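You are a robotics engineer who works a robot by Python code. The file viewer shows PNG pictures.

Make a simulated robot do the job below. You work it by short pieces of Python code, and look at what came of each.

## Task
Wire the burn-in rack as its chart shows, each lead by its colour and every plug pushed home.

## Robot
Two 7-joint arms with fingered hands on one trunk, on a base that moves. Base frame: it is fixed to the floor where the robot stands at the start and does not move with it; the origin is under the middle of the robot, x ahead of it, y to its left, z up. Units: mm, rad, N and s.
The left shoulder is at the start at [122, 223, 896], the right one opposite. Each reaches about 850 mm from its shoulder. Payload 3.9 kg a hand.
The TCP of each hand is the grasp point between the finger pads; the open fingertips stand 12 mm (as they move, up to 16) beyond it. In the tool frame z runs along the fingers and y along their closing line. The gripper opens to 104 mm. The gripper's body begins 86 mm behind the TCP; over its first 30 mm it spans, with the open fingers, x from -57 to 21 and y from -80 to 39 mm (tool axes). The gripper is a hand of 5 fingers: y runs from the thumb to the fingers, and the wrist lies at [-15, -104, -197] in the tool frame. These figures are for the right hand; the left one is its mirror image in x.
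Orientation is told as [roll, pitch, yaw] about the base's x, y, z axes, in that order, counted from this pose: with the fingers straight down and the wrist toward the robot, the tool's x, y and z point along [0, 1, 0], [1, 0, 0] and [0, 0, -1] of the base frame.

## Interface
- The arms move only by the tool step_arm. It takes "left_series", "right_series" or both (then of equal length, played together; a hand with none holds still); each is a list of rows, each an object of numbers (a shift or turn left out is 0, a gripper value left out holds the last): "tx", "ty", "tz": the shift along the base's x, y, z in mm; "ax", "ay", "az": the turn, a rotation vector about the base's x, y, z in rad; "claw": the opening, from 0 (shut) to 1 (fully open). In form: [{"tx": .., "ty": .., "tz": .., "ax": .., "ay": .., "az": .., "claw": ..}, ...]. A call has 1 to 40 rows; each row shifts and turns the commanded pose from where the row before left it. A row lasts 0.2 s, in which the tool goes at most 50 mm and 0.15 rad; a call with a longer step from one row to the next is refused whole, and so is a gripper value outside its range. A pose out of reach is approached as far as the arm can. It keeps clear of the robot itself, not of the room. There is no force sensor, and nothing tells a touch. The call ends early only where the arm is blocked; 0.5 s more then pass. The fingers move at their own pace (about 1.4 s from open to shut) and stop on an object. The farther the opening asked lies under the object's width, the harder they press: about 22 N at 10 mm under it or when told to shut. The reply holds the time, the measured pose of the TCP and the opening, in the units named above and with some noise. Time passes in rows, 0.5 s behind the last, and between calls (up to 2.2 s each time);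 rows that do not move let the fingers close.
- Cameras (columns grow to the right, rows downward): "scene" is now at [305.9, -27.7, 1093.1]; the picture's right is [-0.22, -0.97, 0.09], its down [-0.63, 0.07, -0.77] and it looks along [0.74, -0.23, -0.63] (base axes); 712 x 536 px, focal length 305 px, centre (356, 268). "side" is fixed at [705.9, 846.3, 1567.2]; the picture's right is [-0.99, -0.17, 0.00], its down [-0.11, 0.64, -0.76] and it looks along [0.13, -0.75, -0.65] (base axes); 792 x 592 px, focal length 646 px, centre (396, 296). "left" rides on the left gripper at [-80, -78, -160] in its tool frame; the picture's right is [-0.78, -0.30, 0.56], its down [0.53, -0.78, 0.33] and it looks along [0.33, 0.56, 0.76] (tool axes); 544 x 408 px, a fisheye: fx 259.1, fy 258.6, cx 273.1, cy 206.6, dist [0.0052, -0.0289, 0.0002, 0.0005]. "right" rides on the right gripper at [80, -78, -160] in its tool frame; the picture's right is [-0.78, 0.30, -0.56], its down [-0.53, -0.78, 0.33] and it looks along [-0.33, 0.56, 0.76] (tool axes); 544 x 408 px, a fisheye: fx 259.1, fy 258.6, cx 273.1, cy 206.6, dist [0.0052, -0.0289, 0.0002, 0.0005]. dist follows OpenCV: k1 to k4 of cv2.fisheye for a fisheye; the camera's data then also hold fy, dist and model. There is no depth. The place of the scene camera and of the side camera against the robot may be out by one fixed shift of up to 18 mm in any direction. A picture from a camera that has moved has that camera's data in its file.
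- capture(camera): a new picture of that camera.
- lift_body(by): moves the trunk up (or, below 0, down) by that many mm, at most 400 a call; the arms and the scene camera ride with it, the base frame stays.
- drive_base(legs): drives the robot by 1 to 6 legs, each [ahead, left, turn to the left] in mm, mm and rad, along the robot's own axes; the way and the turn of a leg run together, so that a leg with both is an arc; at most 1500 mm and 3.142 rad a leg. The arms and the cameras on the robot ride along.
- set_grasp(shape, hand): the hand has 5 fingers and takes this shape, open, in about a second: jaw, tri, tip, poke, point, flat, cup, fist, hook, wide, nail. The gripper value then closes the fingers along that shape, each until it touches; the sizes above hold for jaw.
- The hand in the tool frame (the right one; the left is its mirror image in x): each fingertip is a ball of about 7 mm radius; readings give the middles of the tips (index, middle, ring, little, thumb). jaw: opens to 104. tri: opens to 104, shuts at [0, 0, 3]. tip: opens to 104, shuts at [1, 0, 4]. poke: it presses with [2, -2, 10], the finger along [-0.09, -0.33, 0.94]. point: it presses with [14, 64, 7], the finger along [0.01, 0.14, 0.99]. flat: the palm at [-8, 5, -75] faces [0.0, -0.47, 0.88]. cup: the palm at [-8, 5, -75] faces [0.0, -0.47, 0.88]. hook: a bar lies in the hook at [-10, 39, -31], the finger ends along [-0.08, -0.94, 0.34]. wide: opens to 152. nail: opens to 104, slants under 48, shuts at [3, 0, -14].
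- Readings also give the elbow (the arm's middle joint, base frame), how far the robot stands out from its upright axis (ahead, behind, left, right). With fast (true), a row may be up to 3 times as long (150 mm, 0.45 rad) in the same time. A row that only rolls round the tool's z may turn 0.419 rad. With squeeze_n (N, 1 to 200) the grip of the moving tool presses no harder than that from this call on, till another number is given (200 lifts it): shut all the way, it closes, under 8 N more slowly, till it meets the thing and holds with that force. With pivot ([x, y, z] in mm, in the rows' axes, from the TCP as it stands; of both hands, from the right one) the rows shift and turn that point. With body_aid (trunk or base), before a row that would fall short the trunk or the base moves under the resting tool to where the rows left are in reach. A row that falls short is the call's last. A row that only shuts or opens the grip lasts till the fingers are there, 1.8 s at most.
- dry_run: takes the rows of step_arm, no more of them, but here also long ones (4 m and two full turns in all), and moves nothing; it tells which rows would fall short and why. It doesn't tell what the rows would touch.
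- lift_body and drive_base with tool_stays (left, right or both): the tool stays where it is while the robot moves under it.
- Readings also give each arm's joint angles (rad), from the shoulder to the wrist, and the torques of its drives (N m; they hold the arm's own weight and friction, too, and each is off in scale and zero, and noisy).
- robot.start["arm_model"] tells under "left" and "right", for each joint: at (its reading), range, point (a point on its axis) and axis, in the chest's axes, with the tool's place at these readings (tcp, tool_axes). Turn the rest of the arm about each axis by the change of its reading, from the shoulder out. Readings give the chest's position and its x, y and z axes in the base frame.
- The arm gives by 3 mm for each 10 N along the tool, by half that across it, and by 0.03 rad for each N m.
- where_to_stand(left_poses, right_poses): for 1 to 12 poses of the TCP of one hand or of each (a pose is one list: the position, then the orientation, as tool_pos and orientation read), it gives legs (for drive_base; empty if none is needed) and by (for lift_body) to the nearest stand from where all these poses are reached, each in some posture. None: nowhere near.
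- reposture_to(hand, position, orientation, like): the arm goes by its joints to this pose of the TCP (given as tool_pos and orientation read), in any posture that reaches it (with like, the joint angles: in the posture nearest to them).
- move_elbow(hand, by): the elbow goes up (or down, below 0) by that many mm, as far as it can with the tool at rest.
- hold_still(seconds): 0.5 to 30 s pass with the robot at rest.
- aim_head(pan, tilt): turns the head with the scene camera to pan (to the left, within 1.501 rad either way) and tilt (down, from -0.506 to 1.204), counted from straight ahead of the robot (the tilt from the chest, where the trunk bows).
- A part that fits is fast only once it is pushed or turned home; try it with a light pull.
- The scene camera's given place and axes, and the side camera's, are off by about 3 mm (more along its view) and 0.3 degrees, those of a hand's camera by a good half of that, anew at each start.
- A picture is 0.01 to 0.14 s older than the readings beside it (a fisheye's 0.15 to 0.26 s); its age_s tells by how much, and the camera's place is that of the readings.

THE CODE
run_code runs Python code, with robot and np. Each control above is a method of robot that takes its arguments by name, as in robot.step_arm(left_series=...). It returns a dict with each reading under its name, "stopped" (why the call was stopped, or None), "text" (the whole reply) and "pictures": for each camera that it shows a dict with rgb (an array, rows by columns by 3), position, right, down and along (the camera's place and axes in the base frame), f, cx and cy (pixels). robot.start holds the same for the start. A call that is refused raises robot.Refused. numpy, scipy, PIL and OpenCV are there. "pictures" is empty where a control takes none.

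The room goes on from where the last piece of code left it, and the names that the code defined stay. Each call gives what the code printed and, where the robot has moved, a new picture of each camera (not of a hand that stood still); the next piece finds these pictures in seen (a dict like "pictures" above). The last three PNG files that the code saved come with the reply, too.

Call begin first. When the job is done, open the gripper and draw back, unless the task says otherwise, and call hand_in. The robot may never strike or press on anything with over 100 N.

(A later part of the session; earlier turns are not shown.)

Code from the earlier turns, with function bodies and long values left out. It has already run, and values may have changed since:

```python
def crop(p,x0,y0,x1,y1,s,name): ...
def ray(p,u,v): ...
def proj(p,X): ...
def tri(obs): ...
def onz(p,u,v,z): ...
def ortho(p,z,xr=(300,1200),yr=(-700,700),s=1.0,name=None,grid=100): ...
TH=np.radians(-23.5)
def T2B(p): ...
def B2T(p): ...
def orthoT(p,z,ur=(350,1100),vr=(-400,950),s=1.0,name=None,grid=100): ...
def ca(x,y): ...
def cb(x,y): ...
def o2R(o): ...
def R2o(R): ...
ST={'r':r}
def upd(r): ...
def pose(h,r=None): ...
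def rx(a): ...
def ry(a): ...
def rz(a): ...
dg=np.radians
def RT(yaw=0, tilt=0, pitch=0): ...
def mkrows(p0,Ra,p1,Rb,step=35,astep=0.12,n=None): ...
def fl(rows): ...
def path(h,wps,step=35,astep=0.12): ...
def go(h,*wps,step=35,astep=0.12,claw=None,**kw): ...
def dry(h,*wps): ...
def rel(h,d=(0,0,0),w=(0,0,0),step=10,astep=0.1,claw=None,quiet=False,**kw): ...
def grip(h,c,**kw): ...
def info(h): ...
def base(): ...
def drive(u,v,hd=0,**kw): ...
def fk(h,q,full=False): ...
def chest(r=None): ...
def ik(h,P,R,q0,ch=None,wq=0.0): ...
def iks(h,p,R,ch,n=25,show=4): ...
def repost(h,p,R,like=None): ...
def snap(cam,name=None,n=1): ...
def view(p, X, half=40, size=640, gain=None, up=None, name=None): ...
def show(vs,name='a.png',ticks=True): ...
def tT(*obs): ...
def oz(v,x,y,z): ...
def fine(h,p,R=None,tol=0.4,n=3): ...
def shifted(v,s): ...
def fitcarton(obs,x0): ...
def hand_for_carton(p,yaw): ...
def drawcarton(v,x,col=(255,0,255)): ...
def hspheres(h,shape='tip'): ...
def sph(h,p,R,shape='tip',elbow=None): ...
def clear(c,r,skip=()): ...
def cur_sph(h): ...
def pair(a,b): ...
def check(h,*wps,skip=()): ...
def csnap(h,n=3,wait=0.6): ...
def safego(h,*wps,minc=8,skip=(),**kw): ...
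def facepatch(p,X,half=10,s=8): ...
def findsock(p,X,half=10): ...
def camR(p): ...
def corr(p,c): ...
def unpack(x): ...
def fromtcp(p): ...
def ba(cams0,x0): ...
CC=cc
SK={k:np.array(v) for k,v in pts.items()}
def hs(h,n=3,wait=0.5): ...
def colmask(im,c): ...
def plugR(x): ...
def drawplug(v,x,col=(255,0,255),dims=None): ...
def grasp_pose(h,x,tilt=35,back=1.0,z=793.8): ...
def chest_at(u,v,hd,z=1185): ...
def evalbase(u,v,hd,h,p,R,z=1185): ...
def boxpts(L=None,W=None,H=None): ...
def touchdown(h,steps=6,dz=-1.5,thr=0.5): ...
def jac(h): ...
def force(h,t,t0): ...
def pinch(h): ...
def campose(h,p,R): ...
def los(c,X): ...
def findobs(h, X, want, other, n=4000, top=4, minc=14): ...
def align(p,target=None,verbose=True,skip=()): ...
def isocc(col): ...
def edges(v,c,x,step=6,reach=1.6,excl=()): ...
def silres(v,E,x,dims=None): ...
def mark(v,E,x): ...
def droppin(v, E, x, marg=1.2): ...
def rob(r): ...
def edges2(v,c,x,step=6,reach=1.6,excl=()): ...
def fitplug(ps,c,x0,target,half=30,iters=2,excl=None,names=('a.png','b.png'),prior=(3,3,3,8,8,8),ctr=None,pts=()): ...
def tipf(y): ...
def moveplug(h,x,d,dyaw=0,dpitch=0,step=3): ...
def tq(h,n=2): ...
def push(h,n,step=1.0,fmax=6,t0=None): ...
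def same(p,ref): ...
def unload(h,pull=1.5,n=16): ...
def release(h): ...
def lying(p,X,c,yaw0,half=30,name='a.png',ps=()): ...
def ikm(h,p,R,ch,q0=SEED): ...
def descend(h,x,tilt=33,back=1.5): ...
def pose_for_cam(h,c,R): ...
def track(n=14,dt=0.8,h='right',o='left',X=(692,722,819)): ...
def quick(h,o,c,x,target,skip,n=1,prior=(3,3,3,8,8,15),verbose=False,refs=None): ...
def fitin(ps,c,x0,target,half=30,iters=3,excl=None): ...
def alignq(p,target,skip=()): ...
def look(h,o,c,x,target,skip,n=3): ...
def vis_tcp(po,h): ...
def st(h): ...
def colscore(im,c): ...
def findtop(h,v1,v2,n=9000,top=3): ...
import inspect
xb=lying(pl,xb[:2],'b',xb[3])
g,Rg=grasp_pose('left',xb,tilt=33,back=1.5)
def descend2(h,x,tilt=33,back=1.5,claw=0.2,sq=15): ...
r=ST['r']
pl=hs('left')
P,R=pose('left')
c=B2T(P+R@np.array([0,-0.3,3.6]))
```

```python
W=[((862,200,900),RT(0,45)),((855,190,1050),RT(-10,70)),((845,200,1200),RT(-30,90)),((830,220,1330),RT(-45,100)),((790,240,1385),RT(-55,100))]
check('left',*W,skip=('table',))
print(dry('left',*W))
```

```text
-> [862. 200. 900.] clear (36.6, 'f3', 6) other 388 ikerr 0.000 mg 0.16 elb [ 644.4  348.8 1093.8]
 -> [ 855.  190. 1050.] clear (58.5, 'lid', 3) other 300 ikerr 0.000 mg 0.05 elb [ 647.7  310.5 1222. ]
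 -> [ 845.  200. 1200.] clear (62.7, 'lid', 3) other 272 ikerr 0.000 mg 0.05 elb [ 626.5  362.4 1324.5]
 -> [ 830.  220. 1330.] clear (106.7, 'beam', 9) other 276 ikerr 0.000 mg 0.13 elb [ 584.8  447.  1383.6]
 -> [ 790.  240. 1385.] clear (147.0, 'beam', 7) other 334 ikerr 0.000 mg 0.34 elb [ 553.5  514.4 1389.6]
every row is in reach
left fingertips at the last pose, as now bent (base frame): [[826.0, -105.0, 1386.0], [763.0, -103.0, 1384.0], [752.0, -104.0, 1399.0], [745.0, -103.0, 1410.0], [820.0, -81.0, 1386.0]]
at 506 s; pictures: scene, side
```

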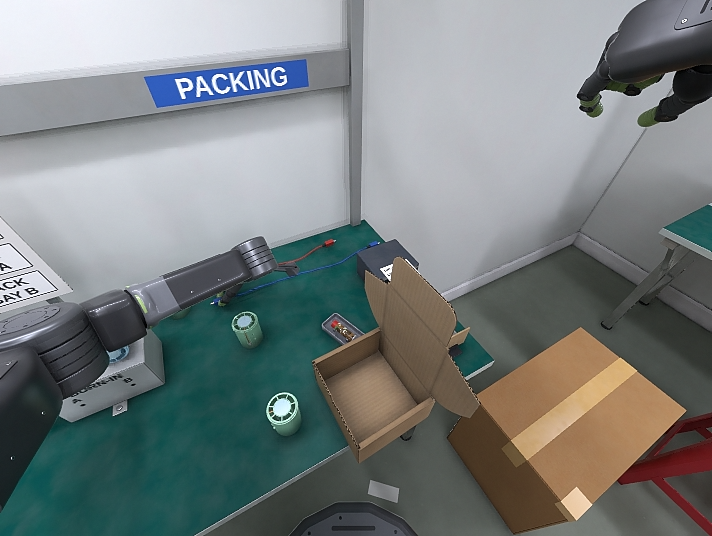

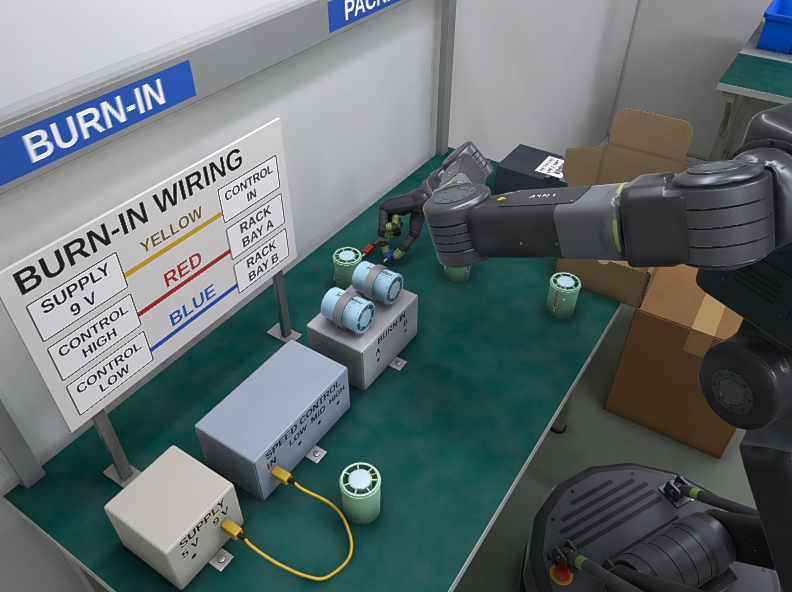

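```python
W=[((862,205,900),RT(-12,42)),((856,205,1050),RT(-30,62)),((848,210,1200),RT(-42,85)),((835,220,1330),RT(-50,100)),((790,240,1385),RT(-55,100))]
check('left',*W,skip=('table',))
r=go('left',*W[:2],step=20,astep=0.08);print(r['left_fingertips'][0],r['left_fingertips'][4])
```

```text
-> [862. 205. 900.] clear (34.8, 'f3', 6) other 396 ikerr 0.000 mg 0.28 elb [ 647.4  396.  1096. ]
 -> [ 856.  205. 1050.] clear (92.2, 'f3', 10) other 328 ikerr 0.000 mg 0.15 elb [ 658.   414.3 1168.8]
 -> [ 848.  210. 1200.] clear (100.7, 'beam', 9) other 308 ikerr 0.000 mg 0.12 elb [ 650.8  437.6 1239.6]
 -> [ 835.  220. 1330.] clear (110.1, 'beam', 9) other 310 ikerr 0.000 mg 0.16 elb [ 629.8  475.5 1288.3]
 -> [ 790.  240. 1385.] clear (145.0, 'beam', 7) other 343 ikerr 0.000 mg 0.30 elb [ 610.8  507.2 1307.7]
left T [ 856.5  205.9 1051.5] ypr [-30.6   0.2  62. ] open 15.7 q [1.56, 0.64, -1.58, 1.72, 0.37, -1.86, 0.47] elb [ 657.2  420.2 1170.1]
[-1.4, 11.0, 3.4] [-2.2, -11.9, 2.4]
at 509 s; pictures: scene, left, side
```

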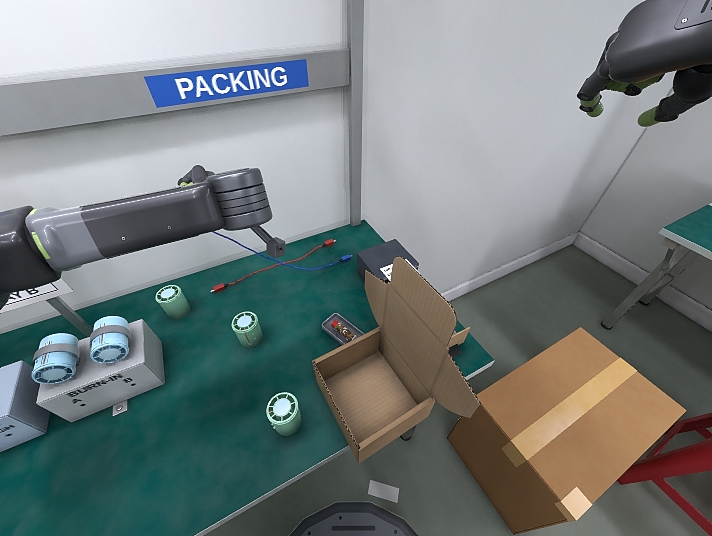

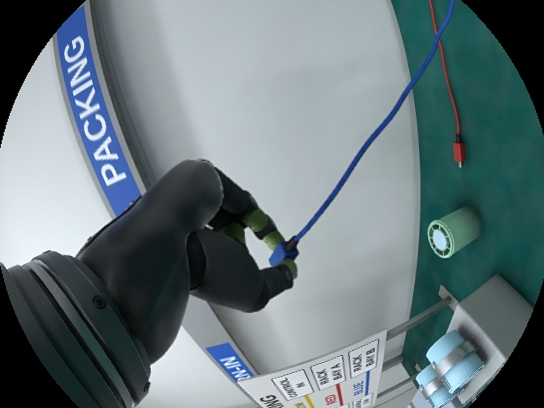

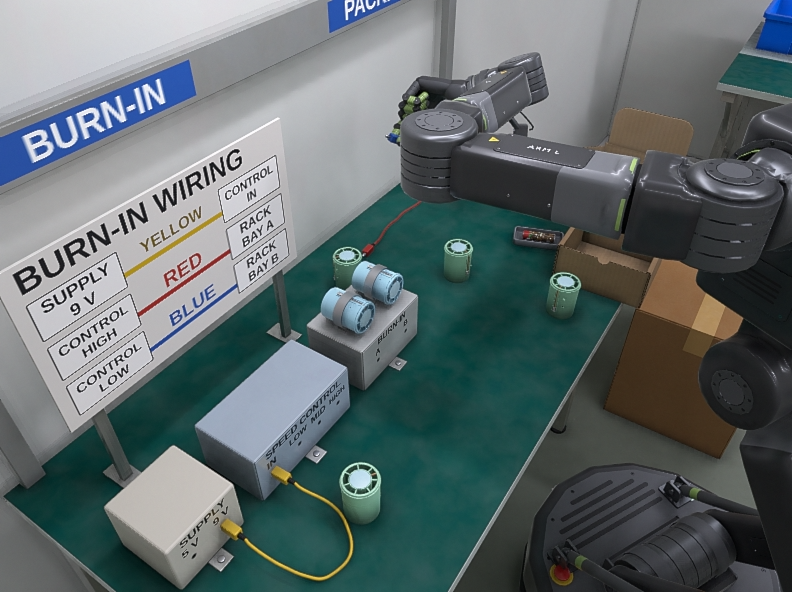

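```python
r=go('left',*W[2:],step=18,astep=0.08);r=upd(robot.hold_still(seconds=2));print(r['left_fingertips'][0],r['left_fingertips'][4])
pl=hs('left');P,R=pose('left');view(pl,B2T(P),35,name='a.png',up=B2T(-R[:,2]))
```

```text
left T [ 790.7  239.5 1386.2] ypr [-54.7  -0.2 100.4] open 12.4 q [2.2, 0.87, -1.62, 2.11, 0.38, -1.71, -0.28] elb [ 608.8  505.8 1308.9]
[-0.4, 12.0, 3.2] [-1.4, -12.7, 2.2]
at 517 s; pictures: scene, left, side, a.png
```

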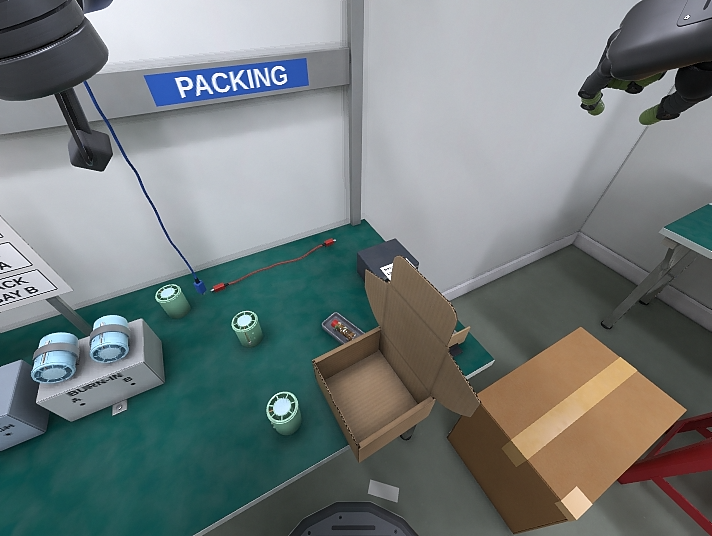

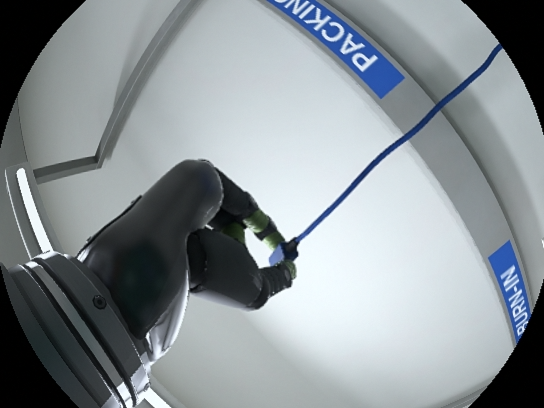

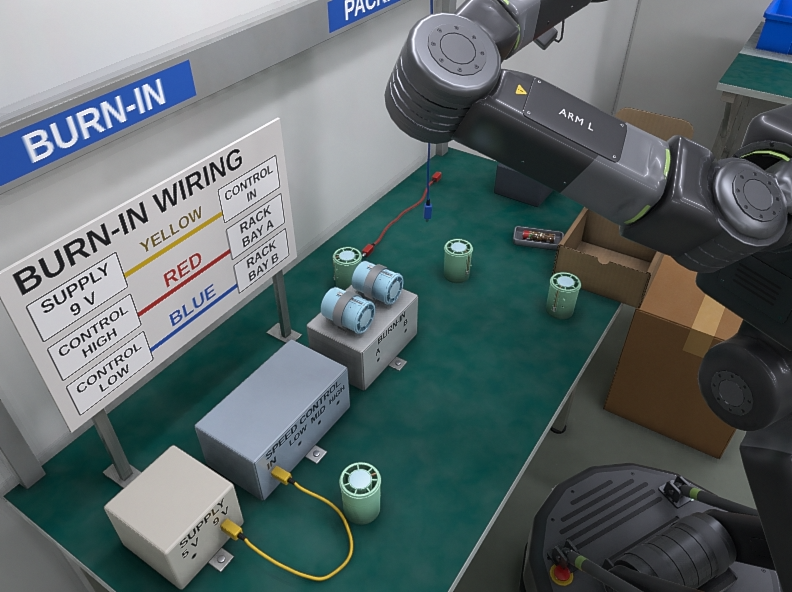

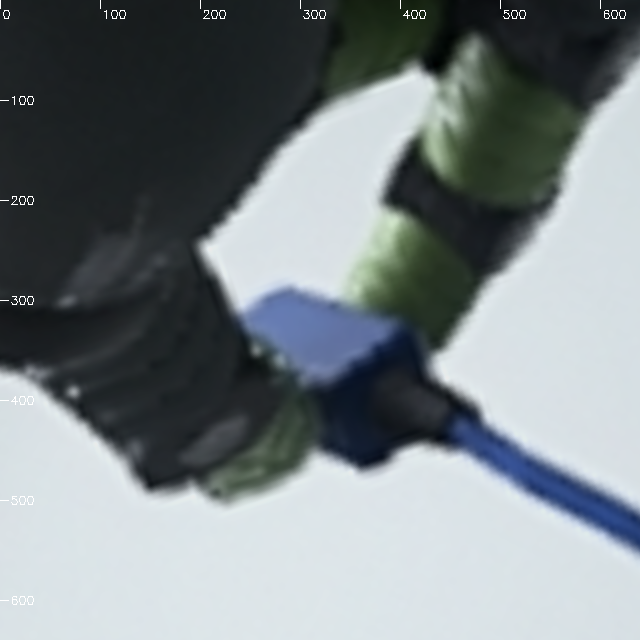

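```python
for bv in [450,500,550]:
    evalbase(185,bv,0,'left',(682,668,824),RT(-90.4,35))
    evalbase(185,bv,0,'left',(630,290,1300),RT(-55,100))
    p,R=pose_for_cam('right',SK['LOW']+[-56,-137,55],RT(90,-74,-20));evalbase(185,bv,0,'right',p,R)
    evalbase(185,bv,0,'right',(630,260,794),RT(0,-33))
    evalbase(185,bv,0,'right',(682,395,824),RT(89.6,-33))
    p,R=pose_for_cam('left',SK['B']+[-69,136,71],RT(-88,69,-18));evalbase(185,bv,0,'left',p,R)
    print()
for t in [30,35,40]:
    for u in [675,705]:print(t,u,clear(*sph('left',(u,668,824),RT(-90.4,t)),skip=('ctrl',)))
r=ST['r'];print(r['left_opening'],r['left_fingertips'])
```

```text
(185, 450, 0) left err 0.000 mg 0.76 [0.79, 1.02, -1.1, 1.75, 1.48, -0.59, -1.32] elb [ 338.8  943.9 1053.7]
(185, 450, 0) left err 0.000 mg 0.09 [1.96, -0.31, -1.51, 1.59, 0.21, -1.87, -0.09] elb [ 489.7  554.5 1291.9]
(185, 450, 0) right err 0.000 mg 0.39 [1.1, -0.01, -1.42, 1.0, -0.04, 0.0, -0.24] elb [ 491.6  251.1 1027.8]
(185, 450, 0) right err 0.000 mg 0.23 [0.84, 0.55, -1.36, 1.87, 0.09, -1.78, 0.98] elb [416.2  72.9 987.8]
(185, 450, 0) right err 0.000 mg 0.74 [1.21, 0.69, -1.66, 1.77, 0.89, -0.51, -0.41] elb [ 448.7   34.9 1082. ]
(185, 450, 0) left err 0.000 mg 0.87 [1.16, 0.47, -1.51, 1.43, 0.07, -0.03, -0.13] elb [ 476.6  803.8 1054.5]

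(185, 500, 0) left err 0.000 mg 0.72 [1.01, 0.96, -1.41, 1.79, 1.29, -0.48, -1.02] elb [ 375.7  981.  1072.4]
(185, 500, 0) left err 0.287 mg 0.05 [2.05, -0.35, -1.57, 1.52, 0.31, -1.76, -0.01] elb [ 475.3  592.8 1313.2]
(185, 500, 0) right err 0.000 mg 0.54 [1.1, 0.14, -1.43, 1.15, -0.02, 0.0, -0.22] elb [ 491.1  251.4 1027.5]
(185, 500, 0) right err 0.000 mg 0.32 [0.83, 0.69, -1.34, 1.92, 0.11, -1.69, 0.96] elb [ 395.9   83.2 1003. ]
(185, 500, 0) right err 0.000 mg 0.72 [1.2, 0.82, -1.63, 1.79, 1.05, -0.46, -0.62] elb [ 422.7   53.  1088.5]
(185, 500, 0) left err 0.000 mg 0.74 [1.15, 0.34, -1.5, 1.36, 0.05, -0.09, -0.13] elb [ 488.8  814.4 1047.5]

(185, 550, 0) left err 0.000 mg 0.60 [1.44, 0.81, -1.97, 1.8, 0.88, -0.27, -0.34] elb [ 438.1  999.3 1135.6]
(185, 550, 0) left err 0.682 mg 0.05 [2.05, -0.35, -1.57, 1.5, 0.32, -1.66, -0.01] elb [ 474.6  642.8 1314.7]
(185, 550, 0) right err 0.000 mg 0.68 [1.1, 0.28, -1.44, 1.26, -0.01, 0.03, -0.22] elb [ 485.1  256.6 1030.8]
(185, 550, 0) right err 0.000 mg 0.43 [0.82, 0.83, -1.33, 1.94, 0.14, -1.58, 0.95] elb [ 373.5   98.4 1022.3]
(185, 550, 0) right err 0.000 mg 0.73 [1.02, 0.92, -1.4, 1.78, 1.27, -0.52, -0.95] elb [ 383.8   78.2 1070.7]
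(185, 550, 0) left err 0.000 mg 0.61 [1.15, 0.2, -1.5, 1.26, 0.03, -0.13, -0.12] elb [ 497.1  820.7 1043.2]

30 675 (5.7, 'f1', 0)
30 705 (7.5, 'yplug2', 10)
35 675 (1.1, 'f1', 0)
35 705 (7.0, 'yplug2', 10)
40 675 (-3.6, 'f1', 0)
40 705 (6.4, 'yplug2', 10)
12.4 [[-0.4, 12.0, 3.2], [8.5, -3.1, -57.1], [24.4, -4.5, -65.9], [37.0, -6.7, -71.4], [-1.4, -12.7, 2.2]]
at 517 s; pictures: none, as the robot has not moved
```

```python
for t in [25,30,35]:
    c,rr=sph('left',(685,668,824),RT(-90.4,t))
    print(t)
    for i,(a,b) in enumerate(zip(c,rr)): print(i,a,b,clear(a[None],np.array([b]),skip=('table',)))
```

```text
25
0 [675.9 663.1 883.8] 42.0 (3.7, 'ctrl', 0)
1 [656.5 698.2 921. ] 44.0 (33.3, 'f1', 0)
2 [635.7 736.3 966.3] 42.0 (78.1, 'f1', 0)
3 [ 616.1  772.5 1008.9] 62.0 (109.5, 'f1', 0)
4 [538.  754.  941.7] 30.0 (78.7, 'f1', 0)
5 [571.2 763.8 974.8] 22.0 (114.7, 'f1', 0)
6 [662.  710.2 873.8] 24.0 (19.3, 'f1', 0)
7 [684.9 654.  824. ] 9.0 (24.1, 'ctrl', 0)
8 [685.1 682.  824. ] 9.0 (22.0, 'yplug2', 0)
9 [672.8 638.1 842.7] 13.0 (32.2, 'ctrl', 0)
10 [676.7 696.1 842.1] 14.0 (8.3, 'yplug2', 0)
11 [656.4 632.2 865.9] 14.0 (27.7, 'f1', 0)
30
0 [670.7 663.1 882.7] 42.0 (8.2, 'ctrl', 0)
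1 [648.2 698.3 918.1] 44.0 (27.6, 'f1', 0)
2 [623.5 736.4 961.4] 42.0 (73.0, 'f1', 0)
3 [ 600.2  772.6 1002.1] 62.0 (103.3, 'f1', 0)
4 [528.4 754.1 928.4] 30.0 (71.7, 'f1', 0)
5 [558.5 763.9 964.2] 22.0 (106.1, 'f1', 0)
6 [657.8 710.2 871.6] 24.0 (14.5, 'f1', 0)
7 [684.9 654.  824. ] 9.0 (24.1, 'ctrl', 0)
8 [685.1 682.  824. ] 9.0 (22.0, 'yplug2', 0)
9 [671.2 638.1 841.6] 13.0 (33.8, 'ctrl', 0)
10 [675.2 696.1 841.3] 14.0 (8.1, 'yplug2', 0)
11 [652.8 632.2 863.3] 14.0 (24.2, 'f1', 0)
35
0 [665.6 663.1 881.3] 42.0 (8.5, 'f1', 0)
1 [640.1 698.3 914.5] 44.0 (22.1, 'f1', 0)
2 [611.7 736.5 955.5] 42.0 (67.3, 'f1', 0)
3 [585.  772.7 994. ] 62.0 (95.8, 'f1', 0)
4 [519.9 754.2 914.3] 30.0 (65.9, 'f1', 0)
5 [546.8 764.  952.6] 22.0 (98.0, 'f1', 0)
6 [653.7 710.2 869.1] 24.0 (9.7, 'f1', 0)
7 [684.9 654.  824. ] 9.0 (24.1, 'ctrl', 0)
8 [685.1 682.  824. ] 9.0 (22.0, 'yplug2', 0)
9 [669.7 638.1 840.3] 13.0 (34.2, 'f1', 0)
10 [673.7 696.1 840.4] 14.0 (7.9, 'yplug2', 0)
11 [649.5 632.2 860.4] 14.0 (21.0, 'f1', 0)
at 517 s; pictures: none, as the robot has not moved
```

```python
for b in [(213,200,-28),(200,340,-28),(185,480,-28),(185,480,-14),(185,480,0),(200,340,-14)]:
    evalbase(*b,'left',(640,360,1380),RT(-80,90))
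print()
for b in [(213,200,-28),(200,340,-28),(185,480,-28),(185,480,-14),(185,480,0),(200,340,-14)]:
    evalbase(*b,'left',(660,340,1380),RT(-70,85))
base()
```

```text
(213, 200, -28) left err 0.115 mg 0.05 [1.89, 1.38, -0.5, 2.46, 1.3, -1.6, -0.6] elb [ 540.6  642.4 1219.6]
(200, 340, -28) left err 0.000 mg 0.08 [2.06, 0.87, -0.98, 2.43, 0.87, -1.82, -0.31] elb [ 608.1  648.8 1291.1]
(185, 480, -28) left err 0.000 mg 0.20 [2.05, 0.48, -1.23, 2.13, 0.59, -1.8, -0.22] elb [ 606.   661.5 1318.8]
(185, 480, -14) left err 0.000 mg 0.40 [2.03, 0.28, -1.25, 1.98, 0.56, -1.6, -0.21] elb [ 555.3  693.6 1322. ]
(185, 480, 0) left err 0.000 mg 0.49 [2.02, 0.09, -1.25, 1.84, 0.55, -1.41, -0.21] elb [ 500.7  713.9 1323.6]
(200, 340, -14) left err 0.000 mg 0.20 [2.01, 0.7, -1.07, 2.32, 0.77, -1.59, -0.29] elb [ 551.   686.6 1294.8]

(213, 200, -28) left err 0.000 mg 0.06 [2.05, 1.16, -0.78, 2.45, 1.08, -1.88, -0.42] elb [ 583.6  590.1 1258.2]
(200, 340, -28) left err 0.000 mg 0.05 [2.12, 0.72, -1.14, 2.27, 0.8, -1.96, -0.2] elb [ 611.5  603.9 1319. ]
(185, 480, -28) left err 0.000 mg 0.11 [2.07, 0.34, -1.29, 1.9, 0.57, -1.9, -0.17] elb [ 596.1  618.6 1330.7]
(185, 480, -14) left err 0.000 mg 0.30 [2.06, 0.13, -1.28, 1.75, 0.56, -1.71, -0.17] elb [ 545.7  644.7 1333.4]
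(185, 480, 0) left err 0.000 mg 0.32 [2.06, -0.08, -1.26, 1.6, 0.56, -1.53, -0.18] elb [ 492.3  659.6 1333.9]
(200, 340, -14) left err 0.000 mg 0.23 [2.04, 0.52, -1.14, 2.14, 0.71, -1.78, -0.22] elb [ 563.4  630.8 1314.5]
base T [213.7 199.5] hdg -28.3 chest [ 193.1  208.5 1184.2] [-300.0, 92.0] [517.0, 369.0, 524.0, 586.0]
at 517 s; pictures: none, as the robot has not moved
```

```python
W=[((715,265,1385),RT(-65,92))];check('left',*W);go('left',*W,step=15,astep=0.06)
W=[((400,-330,1270),None)];check('right',*W);go('right',*W)
b=ST['r']['robot x, y, heading'];d=T2B([200,340,0])[:2]-np.array(b[:2]);c,s=np.cos(b[2]),np.sin(b[2])
r=upd(robot.drive_base(legs=[[float(c*d[0]+s*d[1]),float(-s*d[0]+c*d[1]),0.0],[0,0,float(dg(14))]],tool_stays='left'));base();info('left');info('right');print(r['left_opening'],r['left_fingertips'][0],r['left_fingertips'][4])
```

```text
-> [ 715.  265. 1385.] clear (193.0, 'beam', 7) other 348 ikerr 0.000 mg 0.19 elb [ 586.5  551.9 1310.4]
left T [ 713.3  265.2 1383. ] ypr [-65.3   0.   91.8] open 12.4 q [2.29, 1.0, -1.41, 2.34, 0.73, -1.74, -0.26] elb [ 586.4  552.6 1308.9]
 -> [ 400. -330. 1270.] clear (242.9, 'lid', 4) other 396 ikerr 0.000 mg 0.46 elb [  18.7 -313.4 1230.1]
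right T [ 400.  -330.4 1268.2] ypr [ 26.8   0.1 -45.1] open 33.4 q [2.22, 1.41, -1.38, 2.02, 1.59, -1.37, -0.56] elb [  20.5 -315.  1229.7]
base T [197.6 337.8] hdg -13.8 chest [ 177.7  344.2 1183.5] [-299.0, 93.0] [541.0, 368.0, 367.0, 613.0]
left T [ 714.   264.2 1383.2] ypr [-65.2  -0.2  92. ] open 12.1 q [2.17, 0.34, -1.49, 1.86, 0.56, -1.6, -0.11] elb [ 545.3  574.6 1352.7]
right T [ 511.  -127.6 1269.7] ypr [ 40.7   0.2 -45.1] open 33.4 q [2.23, 1.41, -1.38, 2.02, 1.59, -1.38, -0.56] elb [ 142.4 -205.3 1227.4]
12.1 [-2.2, 12.0, 5.0] [-1.3, -11.8, 1.6]
at 527 s; pictures: scene, right, left, side
```

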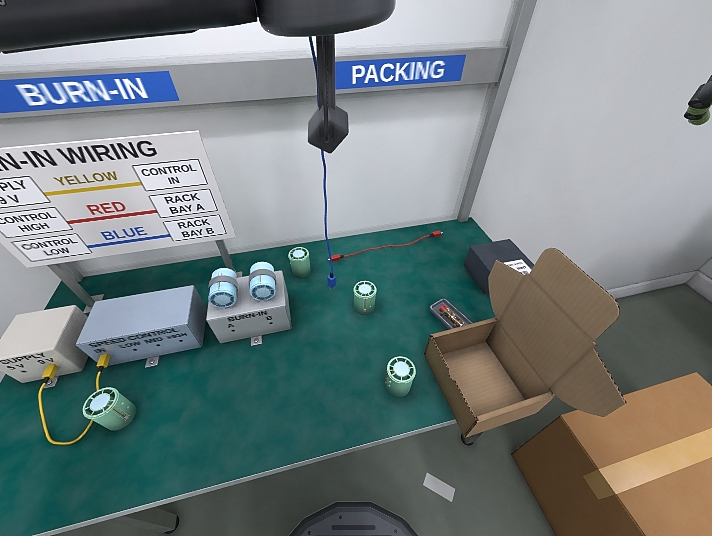

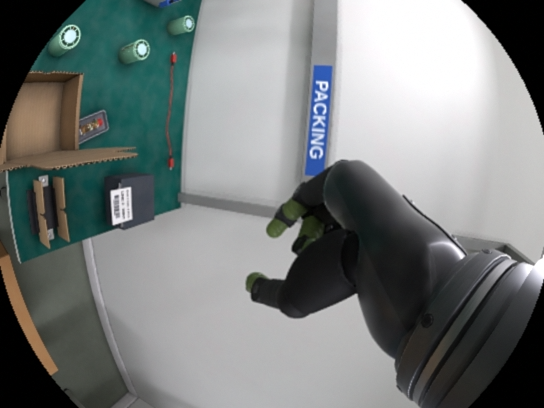

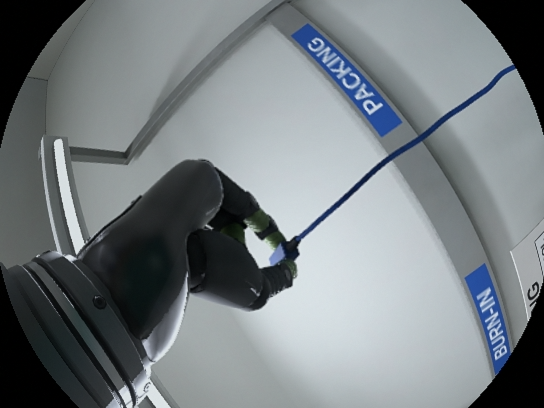

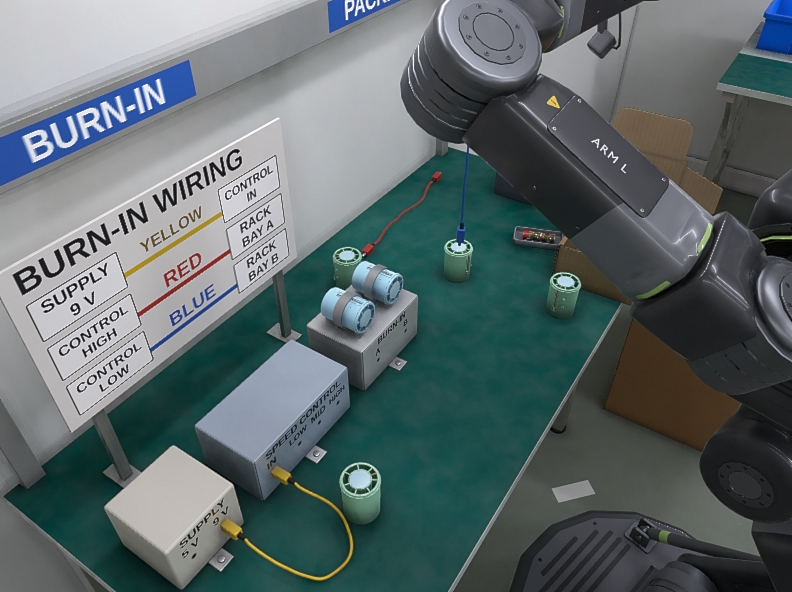

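```python
def drive2(u,v,hd,**kw):
    b=ST['r']['robot x, y, heading'];d=T2B([u,v,0])[:2]-np.array(b[:2]);c,s=np.cos(b[2]),np.sin(b[2])
    legs=[[float(c*d[0]+s*d[1]),float(-s*d[0]+c*d[1]),0.0]];dh=TH+dg(hd)-b[2]
    if abs(dh)>0.01: legs.append([0,0,float(dh)])
    r=upd(robot.drive_base(legs=legs,**kw));base();return r
def ft(h):
    r=ST['r'];a,b=np.array(r[h+'_fingertips'][0]),np.array(r[h+'_fingertips'][4]);print(r['clock'],h,'open',r[h+'_opening'],a,b,'dist %.1f'%np.linalg.norm(a-b))
W=[((640,325,1380),RT(-80,90))];check('left',*W);go('left',*W,step=15,astep=0.06)
drive2(185,480,0,tool_stays='left');info('left');info('right');ft('left')
```

```text
-> [ 640.  325. 1380.] clear (267.2, 'chart', 8) other 301 ikerr 0.000 mg 0.27 elb [ 530.5  673.2 1339.4]
left T [ 639.4  325.6 1380.4] ypr [-80.   -0.1  90.1] open 12.1 q [2.19, 0.65, -1.3, 2.25, 0.78, -1.5, -0.15] elb [ 528.6  675.6 1338.3]
base T [186.3 481.2] hdg 0.1 chest [ 163.5  478.7 1184.3] [-299.0, 92.0] [474.0, 368.0, 279.0, 614.0]
left T [ 641.5  327.7 1380.1] ypr [-80.    0.2  90. ] open 12.1 q [2.16, 0.03, -1.38, 1.75, 0.61, -1.33, -0.09] elb [ 482.6  695.8 1361.3]
right T [ 602.5  104.8 1269.7] ypr [ 54.7   0.2 -45.1] open 33.4 q [2.23, 1.41, -1.38, 2.02, 1.59, -1.38, -0.55] elb [ 262.3  -59.8 1231.5]
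535.8 left open 12.1 [-2.2 12.   5. ] [ -1.3 -11.8   1.6] dist 24.1
at 536 s; pictures: scene, right, left, side
```

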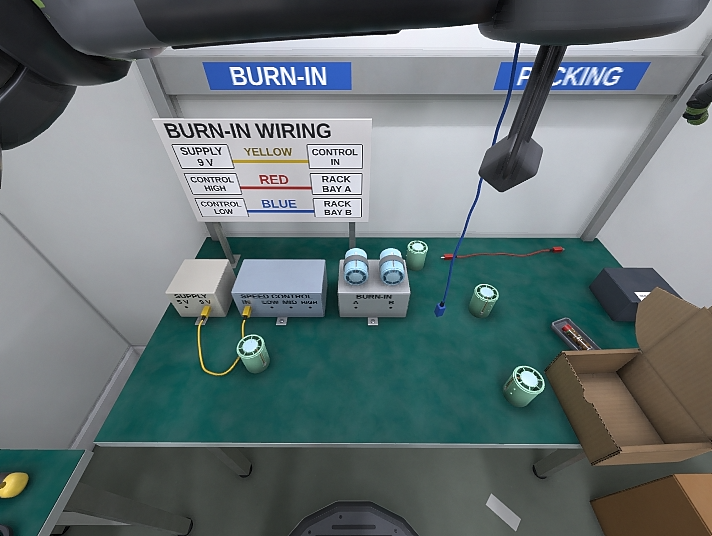

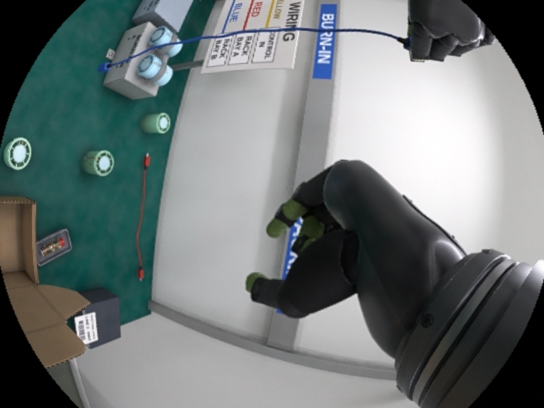

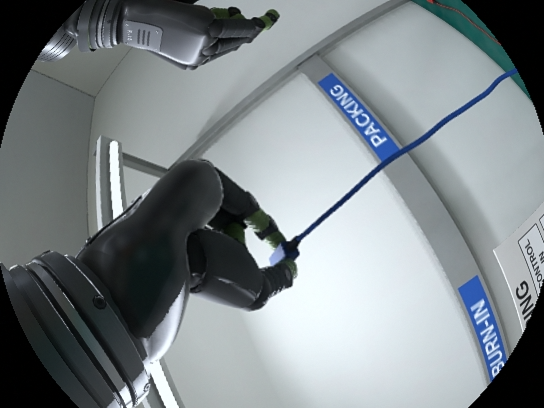

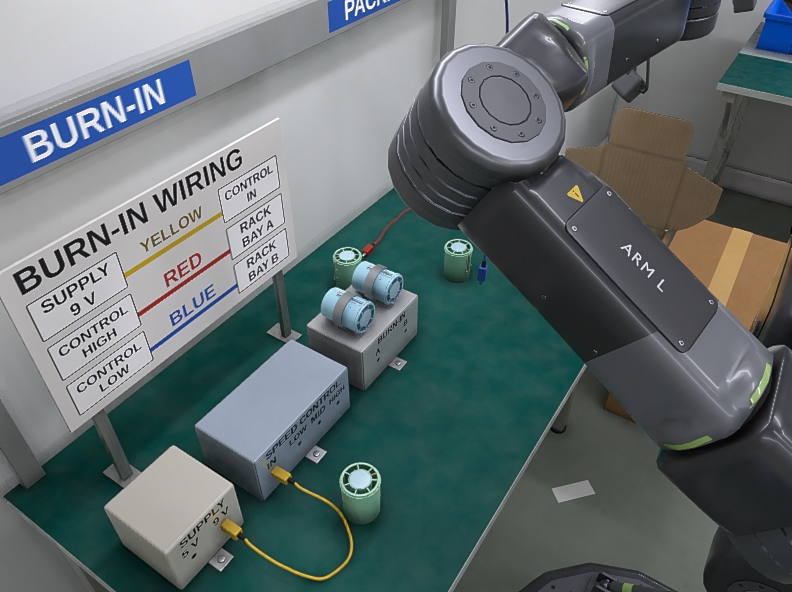

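```python
W=[((650,285,1310),RT(-85,88)),((650,285,1275),RT(-85,85)),((652,315,1245),RT(-85,82)),((655,380,1195),RT(-84,78)),((660,470,1100),RT(-82,66)),((665,565,990),RT(-80,50)),((668,620,905),RT(-82,38))]
check('left',*W)
go('left',*W[:4],step=14,astep=0.06);ft('left')
```

```text
-> [ 650.  285. 1310.] clear (274.3, 'chart', 8) other 60 ikerr 0.000 mg 0.36 elb [ 497.6  670.1 1320.4]
 -> [ 650.  285. 1275.] clear (270.3, 'chart', 8) other 60 ikerr 0.000 mg 0.36 elb [ 504.4  669.4 1304.3]
 -> [ 652.  315. 1245.] clear (256.3, 'chart', 8) other 77 ikerr 0.000 mg 0.40 elb [ 511.8  698.9 1289.4]
 -> [ 655.  380. 1195.] clear (238.8, 'chart', 8) other 119 ikerr 0.000 mg 0.44 elb [ 514.7  761.  1261.2]
 -> [ 660.  470. 1100.] clear (181.6, 'rackfans', 7) other 192 ikerr 0.000 mg 0.28 elb [ 492.9  851.2 1209.6]
 -> [665. 565. 990.] clear (93.0, 'rackfans', 7) other 312 ikerr 0.000 mg 0.26 elb [ 433.9  934.2 1170.5]
 -> [668. 620. 905.] clear (52.9, 'ctrl', 7) other 442 ikerr 0.000 mg 0.33 elb [ 405.3  959.4 1165.6]
left T [ 655.4  381.1 1195.2] ypr [-83.8   0.5  78. ] open 11.2 q [1.89, 0.24, -1.58, 2.08, 0.42, -1.27, 0.16] elb [ 515.3  763.1 1269.4]
541.0 left open 11.2 [-2.2 12.   5. ] [ -1.3 -11.8   1.6] dist 24.1
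at 541 s; pictures: scene, left, side
```

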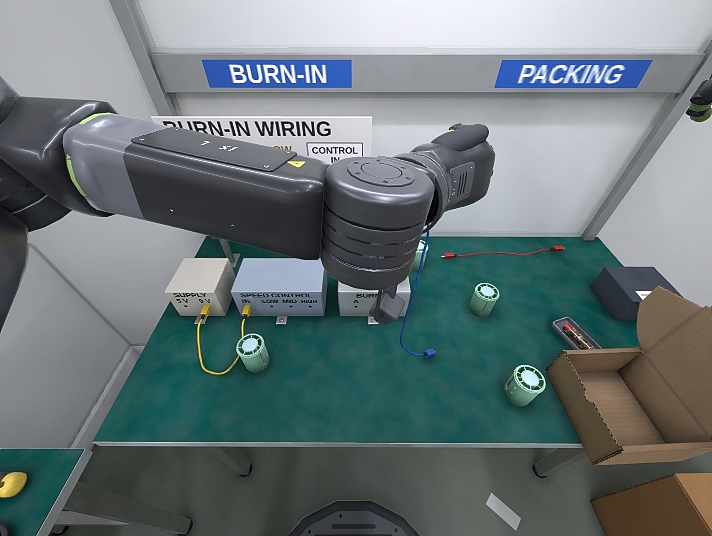

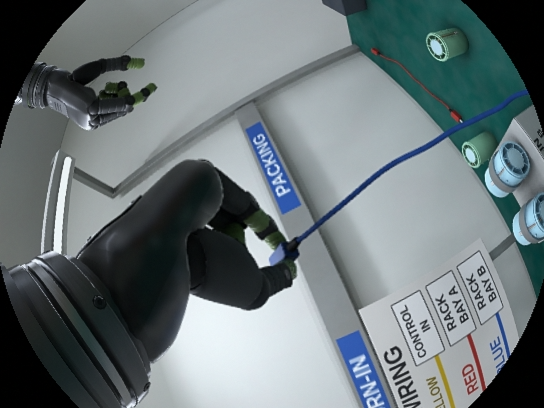

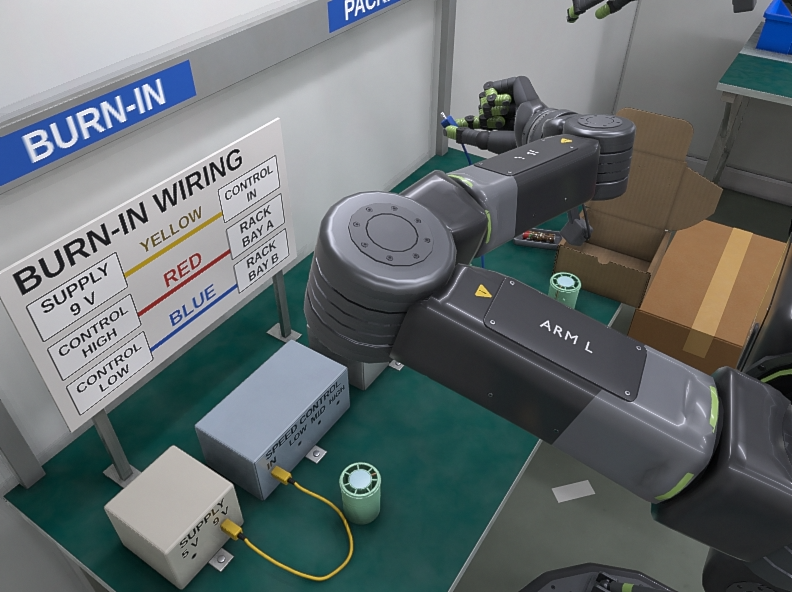

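```python
go('left',*W[4:],step=16,astep=0.06);ft('left')
oth=sph('left',(690,668,824),RT(-90.4,35))
res=findobs('right',SK['LOW'],SK['LOW']+[-56,-137,55],oth)
```

```text
left T [666.9 618.1 905.5] ypr [-81.5  -0.4  37.9] open 11.3 q [1.55, 0.95, -1.9, 2.06, 0.67, -0.51, -0.02] elb [ 409.   963.1 1167.2]
547.4 left open 11.3 [-2.4 10.6  4.3] [ -1.3 -11.8   1.6] dist 22.6
[103.9 -91.7 -12.9] p [767.5 670.8 958.9] cam [662.4 529.2 875. ] uv [135.6  82.2] cl 31.0 oth 15 mg 0.52
[ 86.6 -74.1 -15.8] p [817.8 637.4 914.2] cam [661.6 527.4 873.6] uv [188.5  65.7] cl 20.0 oth 37 mg 0.50
[104.8 -75.6   9.4] p [826.9 626.3 914.8] cam [661.  529.3 879.8] uv [214.2  41.2] cl 29.4 oth 38 mg 0.49
[105.7 -87.3  -7.6] p [788.4 667.2 948.7] cam [669.1 530.9 875.8] uv [153.8  70.3] cl 25.6 oth 25 mg 0.50
at 547 s; pictures: scene, left, side
```

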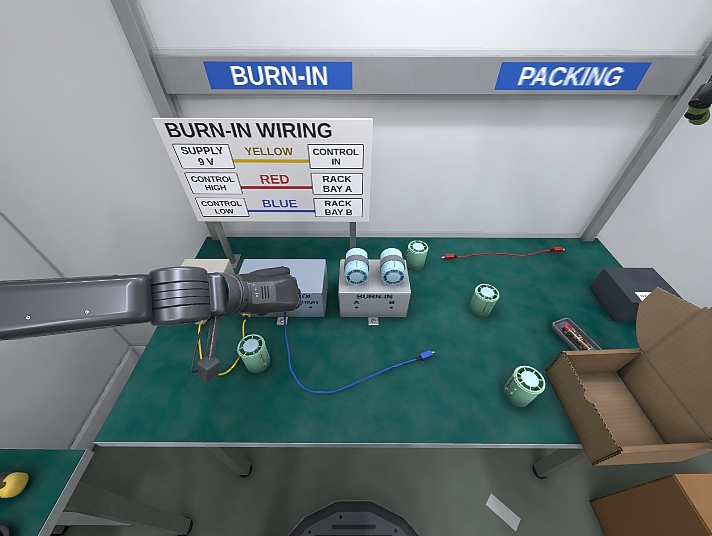

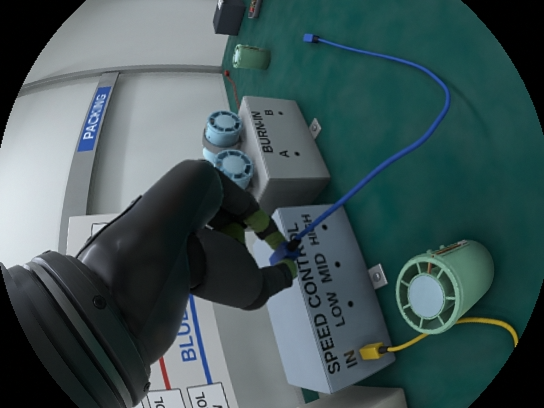

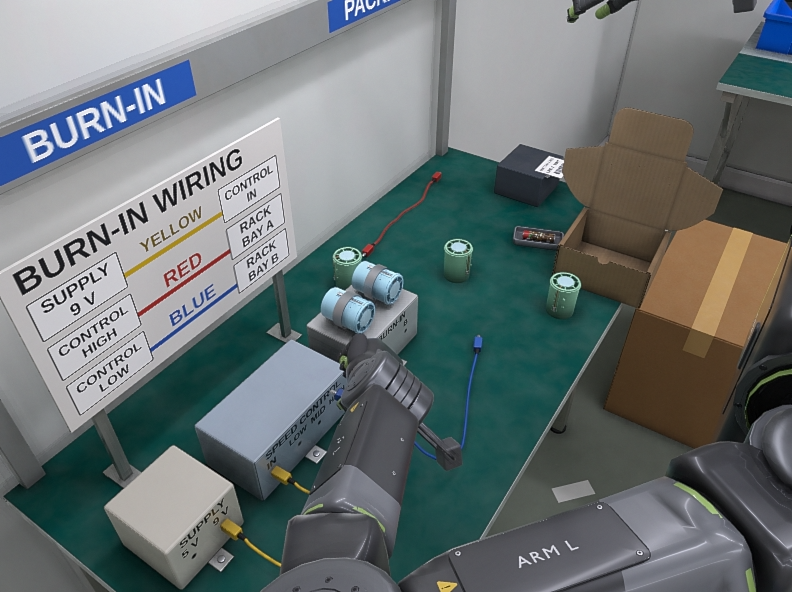

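```python
W=[((680,640,850),RT(-86,34)),((681,655,830),RT(-89,33))];check('left',*W);go('left',*W,step=10,astep=0.05);ft('left')
po,Ro=res[1]
W=[((640,330,1130),RT(70,-60,-8)),((740,540,1010),RT(84,-72,-14)),(po+[-10,-12,25],Ro)];check('right',*W);print(dry('right',*W))
```

```text
-> [680. 640. 850.] clear (25.9, 'f1', 6) other 537 ikerr 0.000 mg 0.42 elb [ 423.4  948.3 1177.8]
 -> [681. 655. 830.] clear (11.7, 'f1', 6) other 577 ikerr 0.000 mg 0.21 elb [ 435.5  936.1 1198.2]
left T [681.2 655.8 828.9] ypr [-89.2   0.1  33.3] open 11.3 q [1.72, 0.84, -2.34, 1.8, 1.02, -0.05, -0.34] elb [ 432.9  940.4 1198.1]
549.9 left open 11.3 [-2.4 10.6  4.3] [ -1.3 -11.8   1.6] dist 22.6
 -> [ 640.  330. 1130.] clear (75.7, 'lid', 15) other 330 ikerr 0.000 mg 0.08 elb [ 355.3  -27.8 1219.6]
 -> [ 740.  540. 1010.] clear (62.5, 'lid', 15) other 102 ikerr 0.000 mg 0.11 elb [ 489.6  118.4 1111.7]
 -> [807.8 625.4 939.2] clear (40.1, 'rackfans', 2) other 46 ikerr 0.000 mg 0.58 elb [ 498.8  221.4 1047.7]
every row is in reach
right fingertips at the last pose, as now bent (base frame): [[997.0, 273.0, 940.0], [945.0, 255.0, 960.0], [941.0, 251.0, 977.0], [937.0, 250.0, 989.0], [986.0, 227.0, 936.0]]
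at 550 s; pictures: scene, left, side
```

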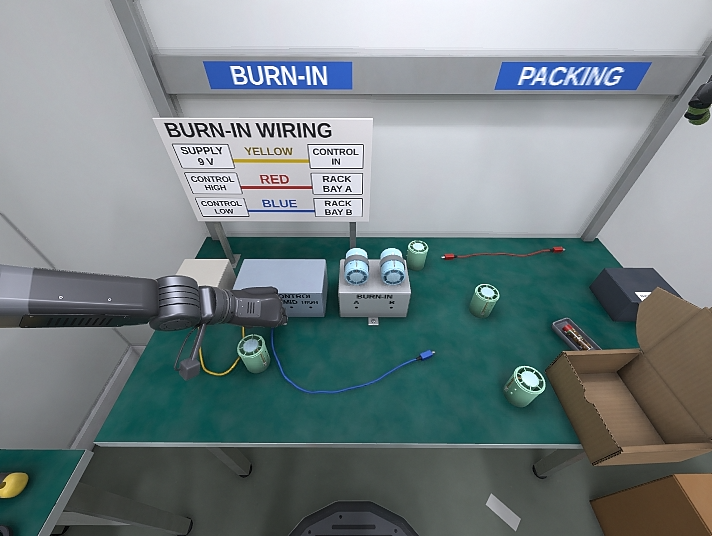

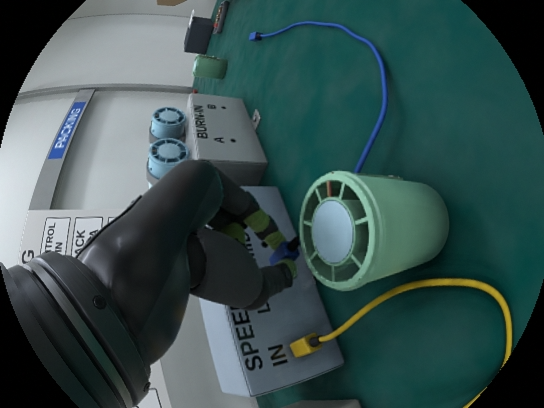

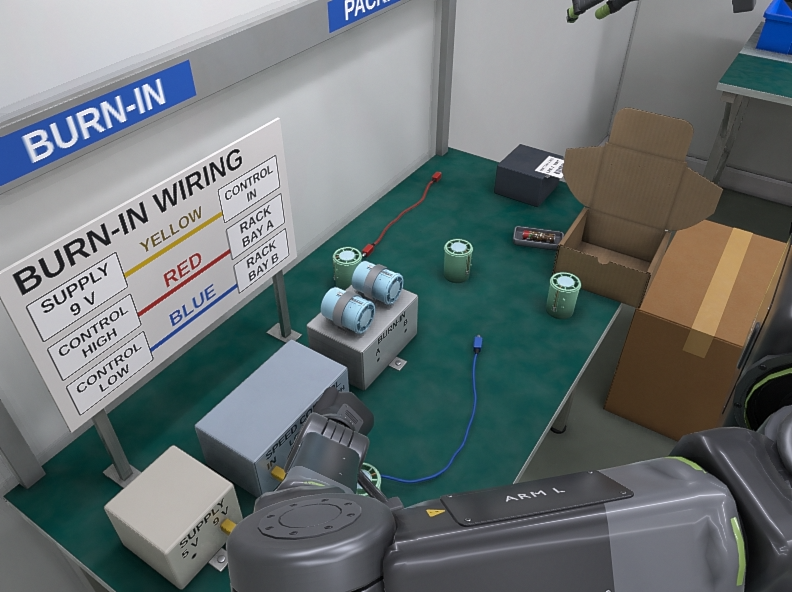

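```python
r=upd(robot.move_elbow(hand='left',by=-90));info('left');ft('left')
W=[((700,330,1220),RT(65,-60,-8)),((760,540,1060),RT(80,-72,-14)),(po+[-10,-12,30],Ro),(po,Ro)];check('right',*W)
go('right',*W[:3],step=30);check('right',W[3])
```

```text
left T [681.5 655.8 829. ] ypr [-89.2   0.1  33.3] open 11.3 q [1.26, 0.97, -1.7, 1.79, 1.36, -0.38, -0.93] elb [ 390.6  962.3 1113.6]
551.6 left open 11.3 [-2.4 10.6  4.3] [ -1.3 -11.8   1.6] dist 22.6
 -> [ 700.  330. 1220.] clear (112.0, 'lid', 15) other 380 ikerr 0.000 mg 0.35 elb [ 388.6    2.9 1264.5]
 -> [ 760.  540. 1060.] clear (106.1, 'lid', 15) other 141 ikerr 0.000 mg 0.37 elb [ 500.1  128.9 1143.1]
 -> [807.8 625.4 944.2] clear (44.2, 'rackfans', 2) other 49 ikerr 0.000 mg 0.58 elb [ 498.3  220.7 1047.7]
 -> [817.8 637.4 914.2] clear (20.0, 'rackfans', 2) other 30 ikerr 0.000 mg 0.50 elb [ 488.3  246.4 1023.4]
right T [806.9 625.1 946. ] ypr [101.5  -4.1 -74.5] open 33.4 q [1.18, 0.19, -1.5, 1.32, -0.17, -0.26, 0.03] elb [ 500.5  217.  1047. ]
 -> [817.8 637.4 914.2] clear (20.0, 'rackfans', 2) other 30 ikerr 0.000 mg 0.51 elb [ 490.2  244.8 1021.7]
at 558 s; pictures: scene, right, side
```

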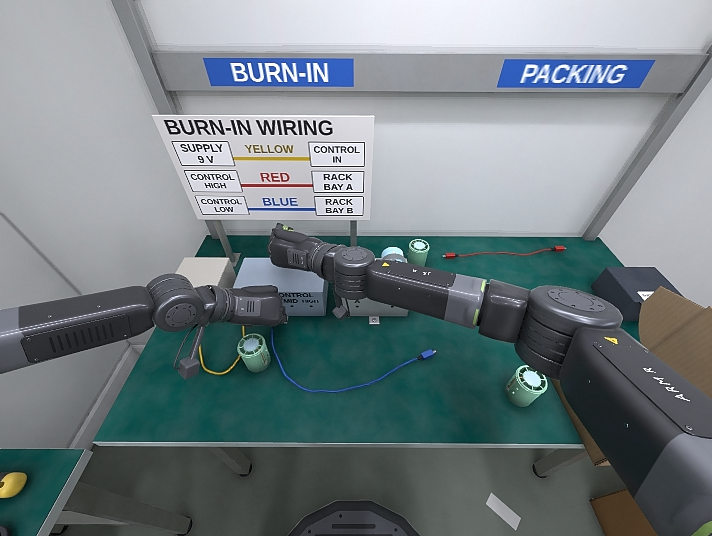

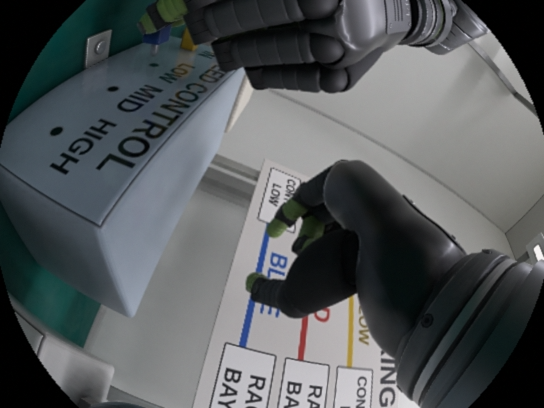

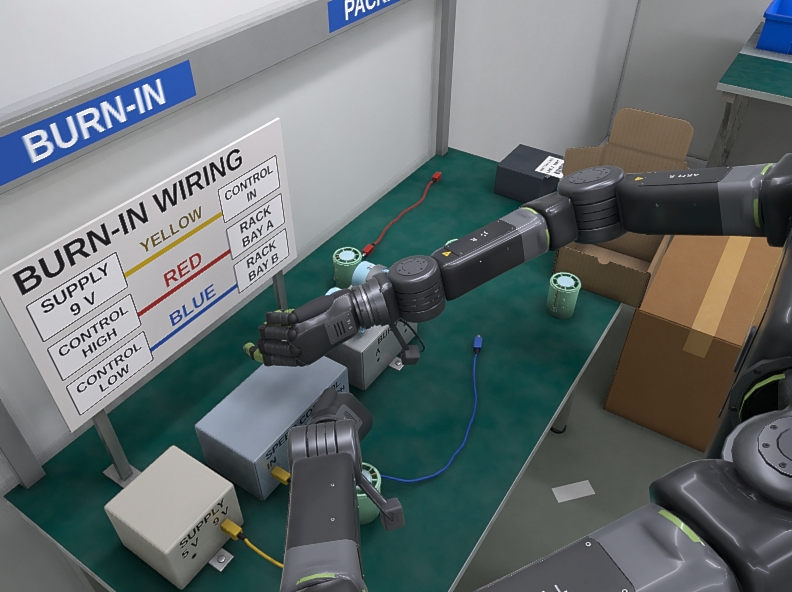

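```python
go('right',(po,Ro),step=12)
go('left',((683,666,824),RT(-90.4,34)),step=5);ft('left')
upd(robot.hold_still(seconds=0.5))
pr=corr(snap('right',n=3),CC['right']);pl=corr(snap('left',n=3),CC['left'])
show([view(pr,SK['LOW']-[18,0,0],40),view(pl,SK['LOW']-[18,0,0],40)],'c.png')
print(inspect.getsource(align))
P,R=pose('left');c=B2T(P+R@np.array([0,-0.3,3.6]))
x=quick('left','right','b',np.r_[c+[2,0,-1.5],0,0,0],'LOW',('IN','9V'),n=3,verbose=True)
```

```text
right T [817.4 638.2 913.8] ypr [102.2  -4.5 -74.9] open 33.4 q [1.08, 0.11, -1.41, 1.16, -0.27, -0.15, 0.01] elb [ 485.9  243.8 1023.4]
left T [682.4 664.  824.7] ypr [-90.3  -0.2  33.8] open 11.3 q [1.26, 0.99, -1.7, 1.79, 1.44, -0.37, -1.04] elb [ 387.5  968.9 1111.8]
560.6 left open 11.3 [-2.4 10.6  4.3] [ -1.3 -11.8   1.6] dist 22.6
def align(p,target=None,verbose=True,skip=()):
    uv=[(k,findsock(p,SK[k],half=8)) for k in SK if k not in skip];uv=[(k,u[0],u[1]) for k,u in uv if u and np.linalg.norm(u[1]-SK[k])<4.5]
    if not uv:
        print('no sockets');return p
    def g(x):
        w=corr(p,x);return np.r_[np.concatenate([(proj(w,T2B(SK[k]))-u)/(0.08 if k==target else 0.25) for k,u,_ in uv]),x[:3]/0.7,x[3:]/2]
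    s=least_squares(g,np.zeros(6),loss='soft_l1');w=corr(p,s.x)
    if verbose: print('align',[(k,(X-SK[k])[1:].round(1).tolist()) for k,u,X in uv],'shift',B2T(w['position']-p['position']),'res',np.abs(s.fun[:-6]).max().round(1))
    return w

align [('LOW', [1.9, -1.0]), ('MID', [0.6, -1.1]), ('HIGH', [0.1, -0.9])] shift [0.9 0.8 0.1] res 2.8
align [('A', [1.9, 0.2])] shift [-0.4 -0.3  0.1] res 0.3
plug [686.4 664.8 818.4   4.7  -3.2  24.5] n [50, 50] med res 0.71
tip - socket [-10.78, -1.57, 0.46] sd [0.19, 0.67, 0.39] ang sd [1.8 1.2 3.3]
at 561 s; pictures: scene, right, left, side, c.png, a.png
```

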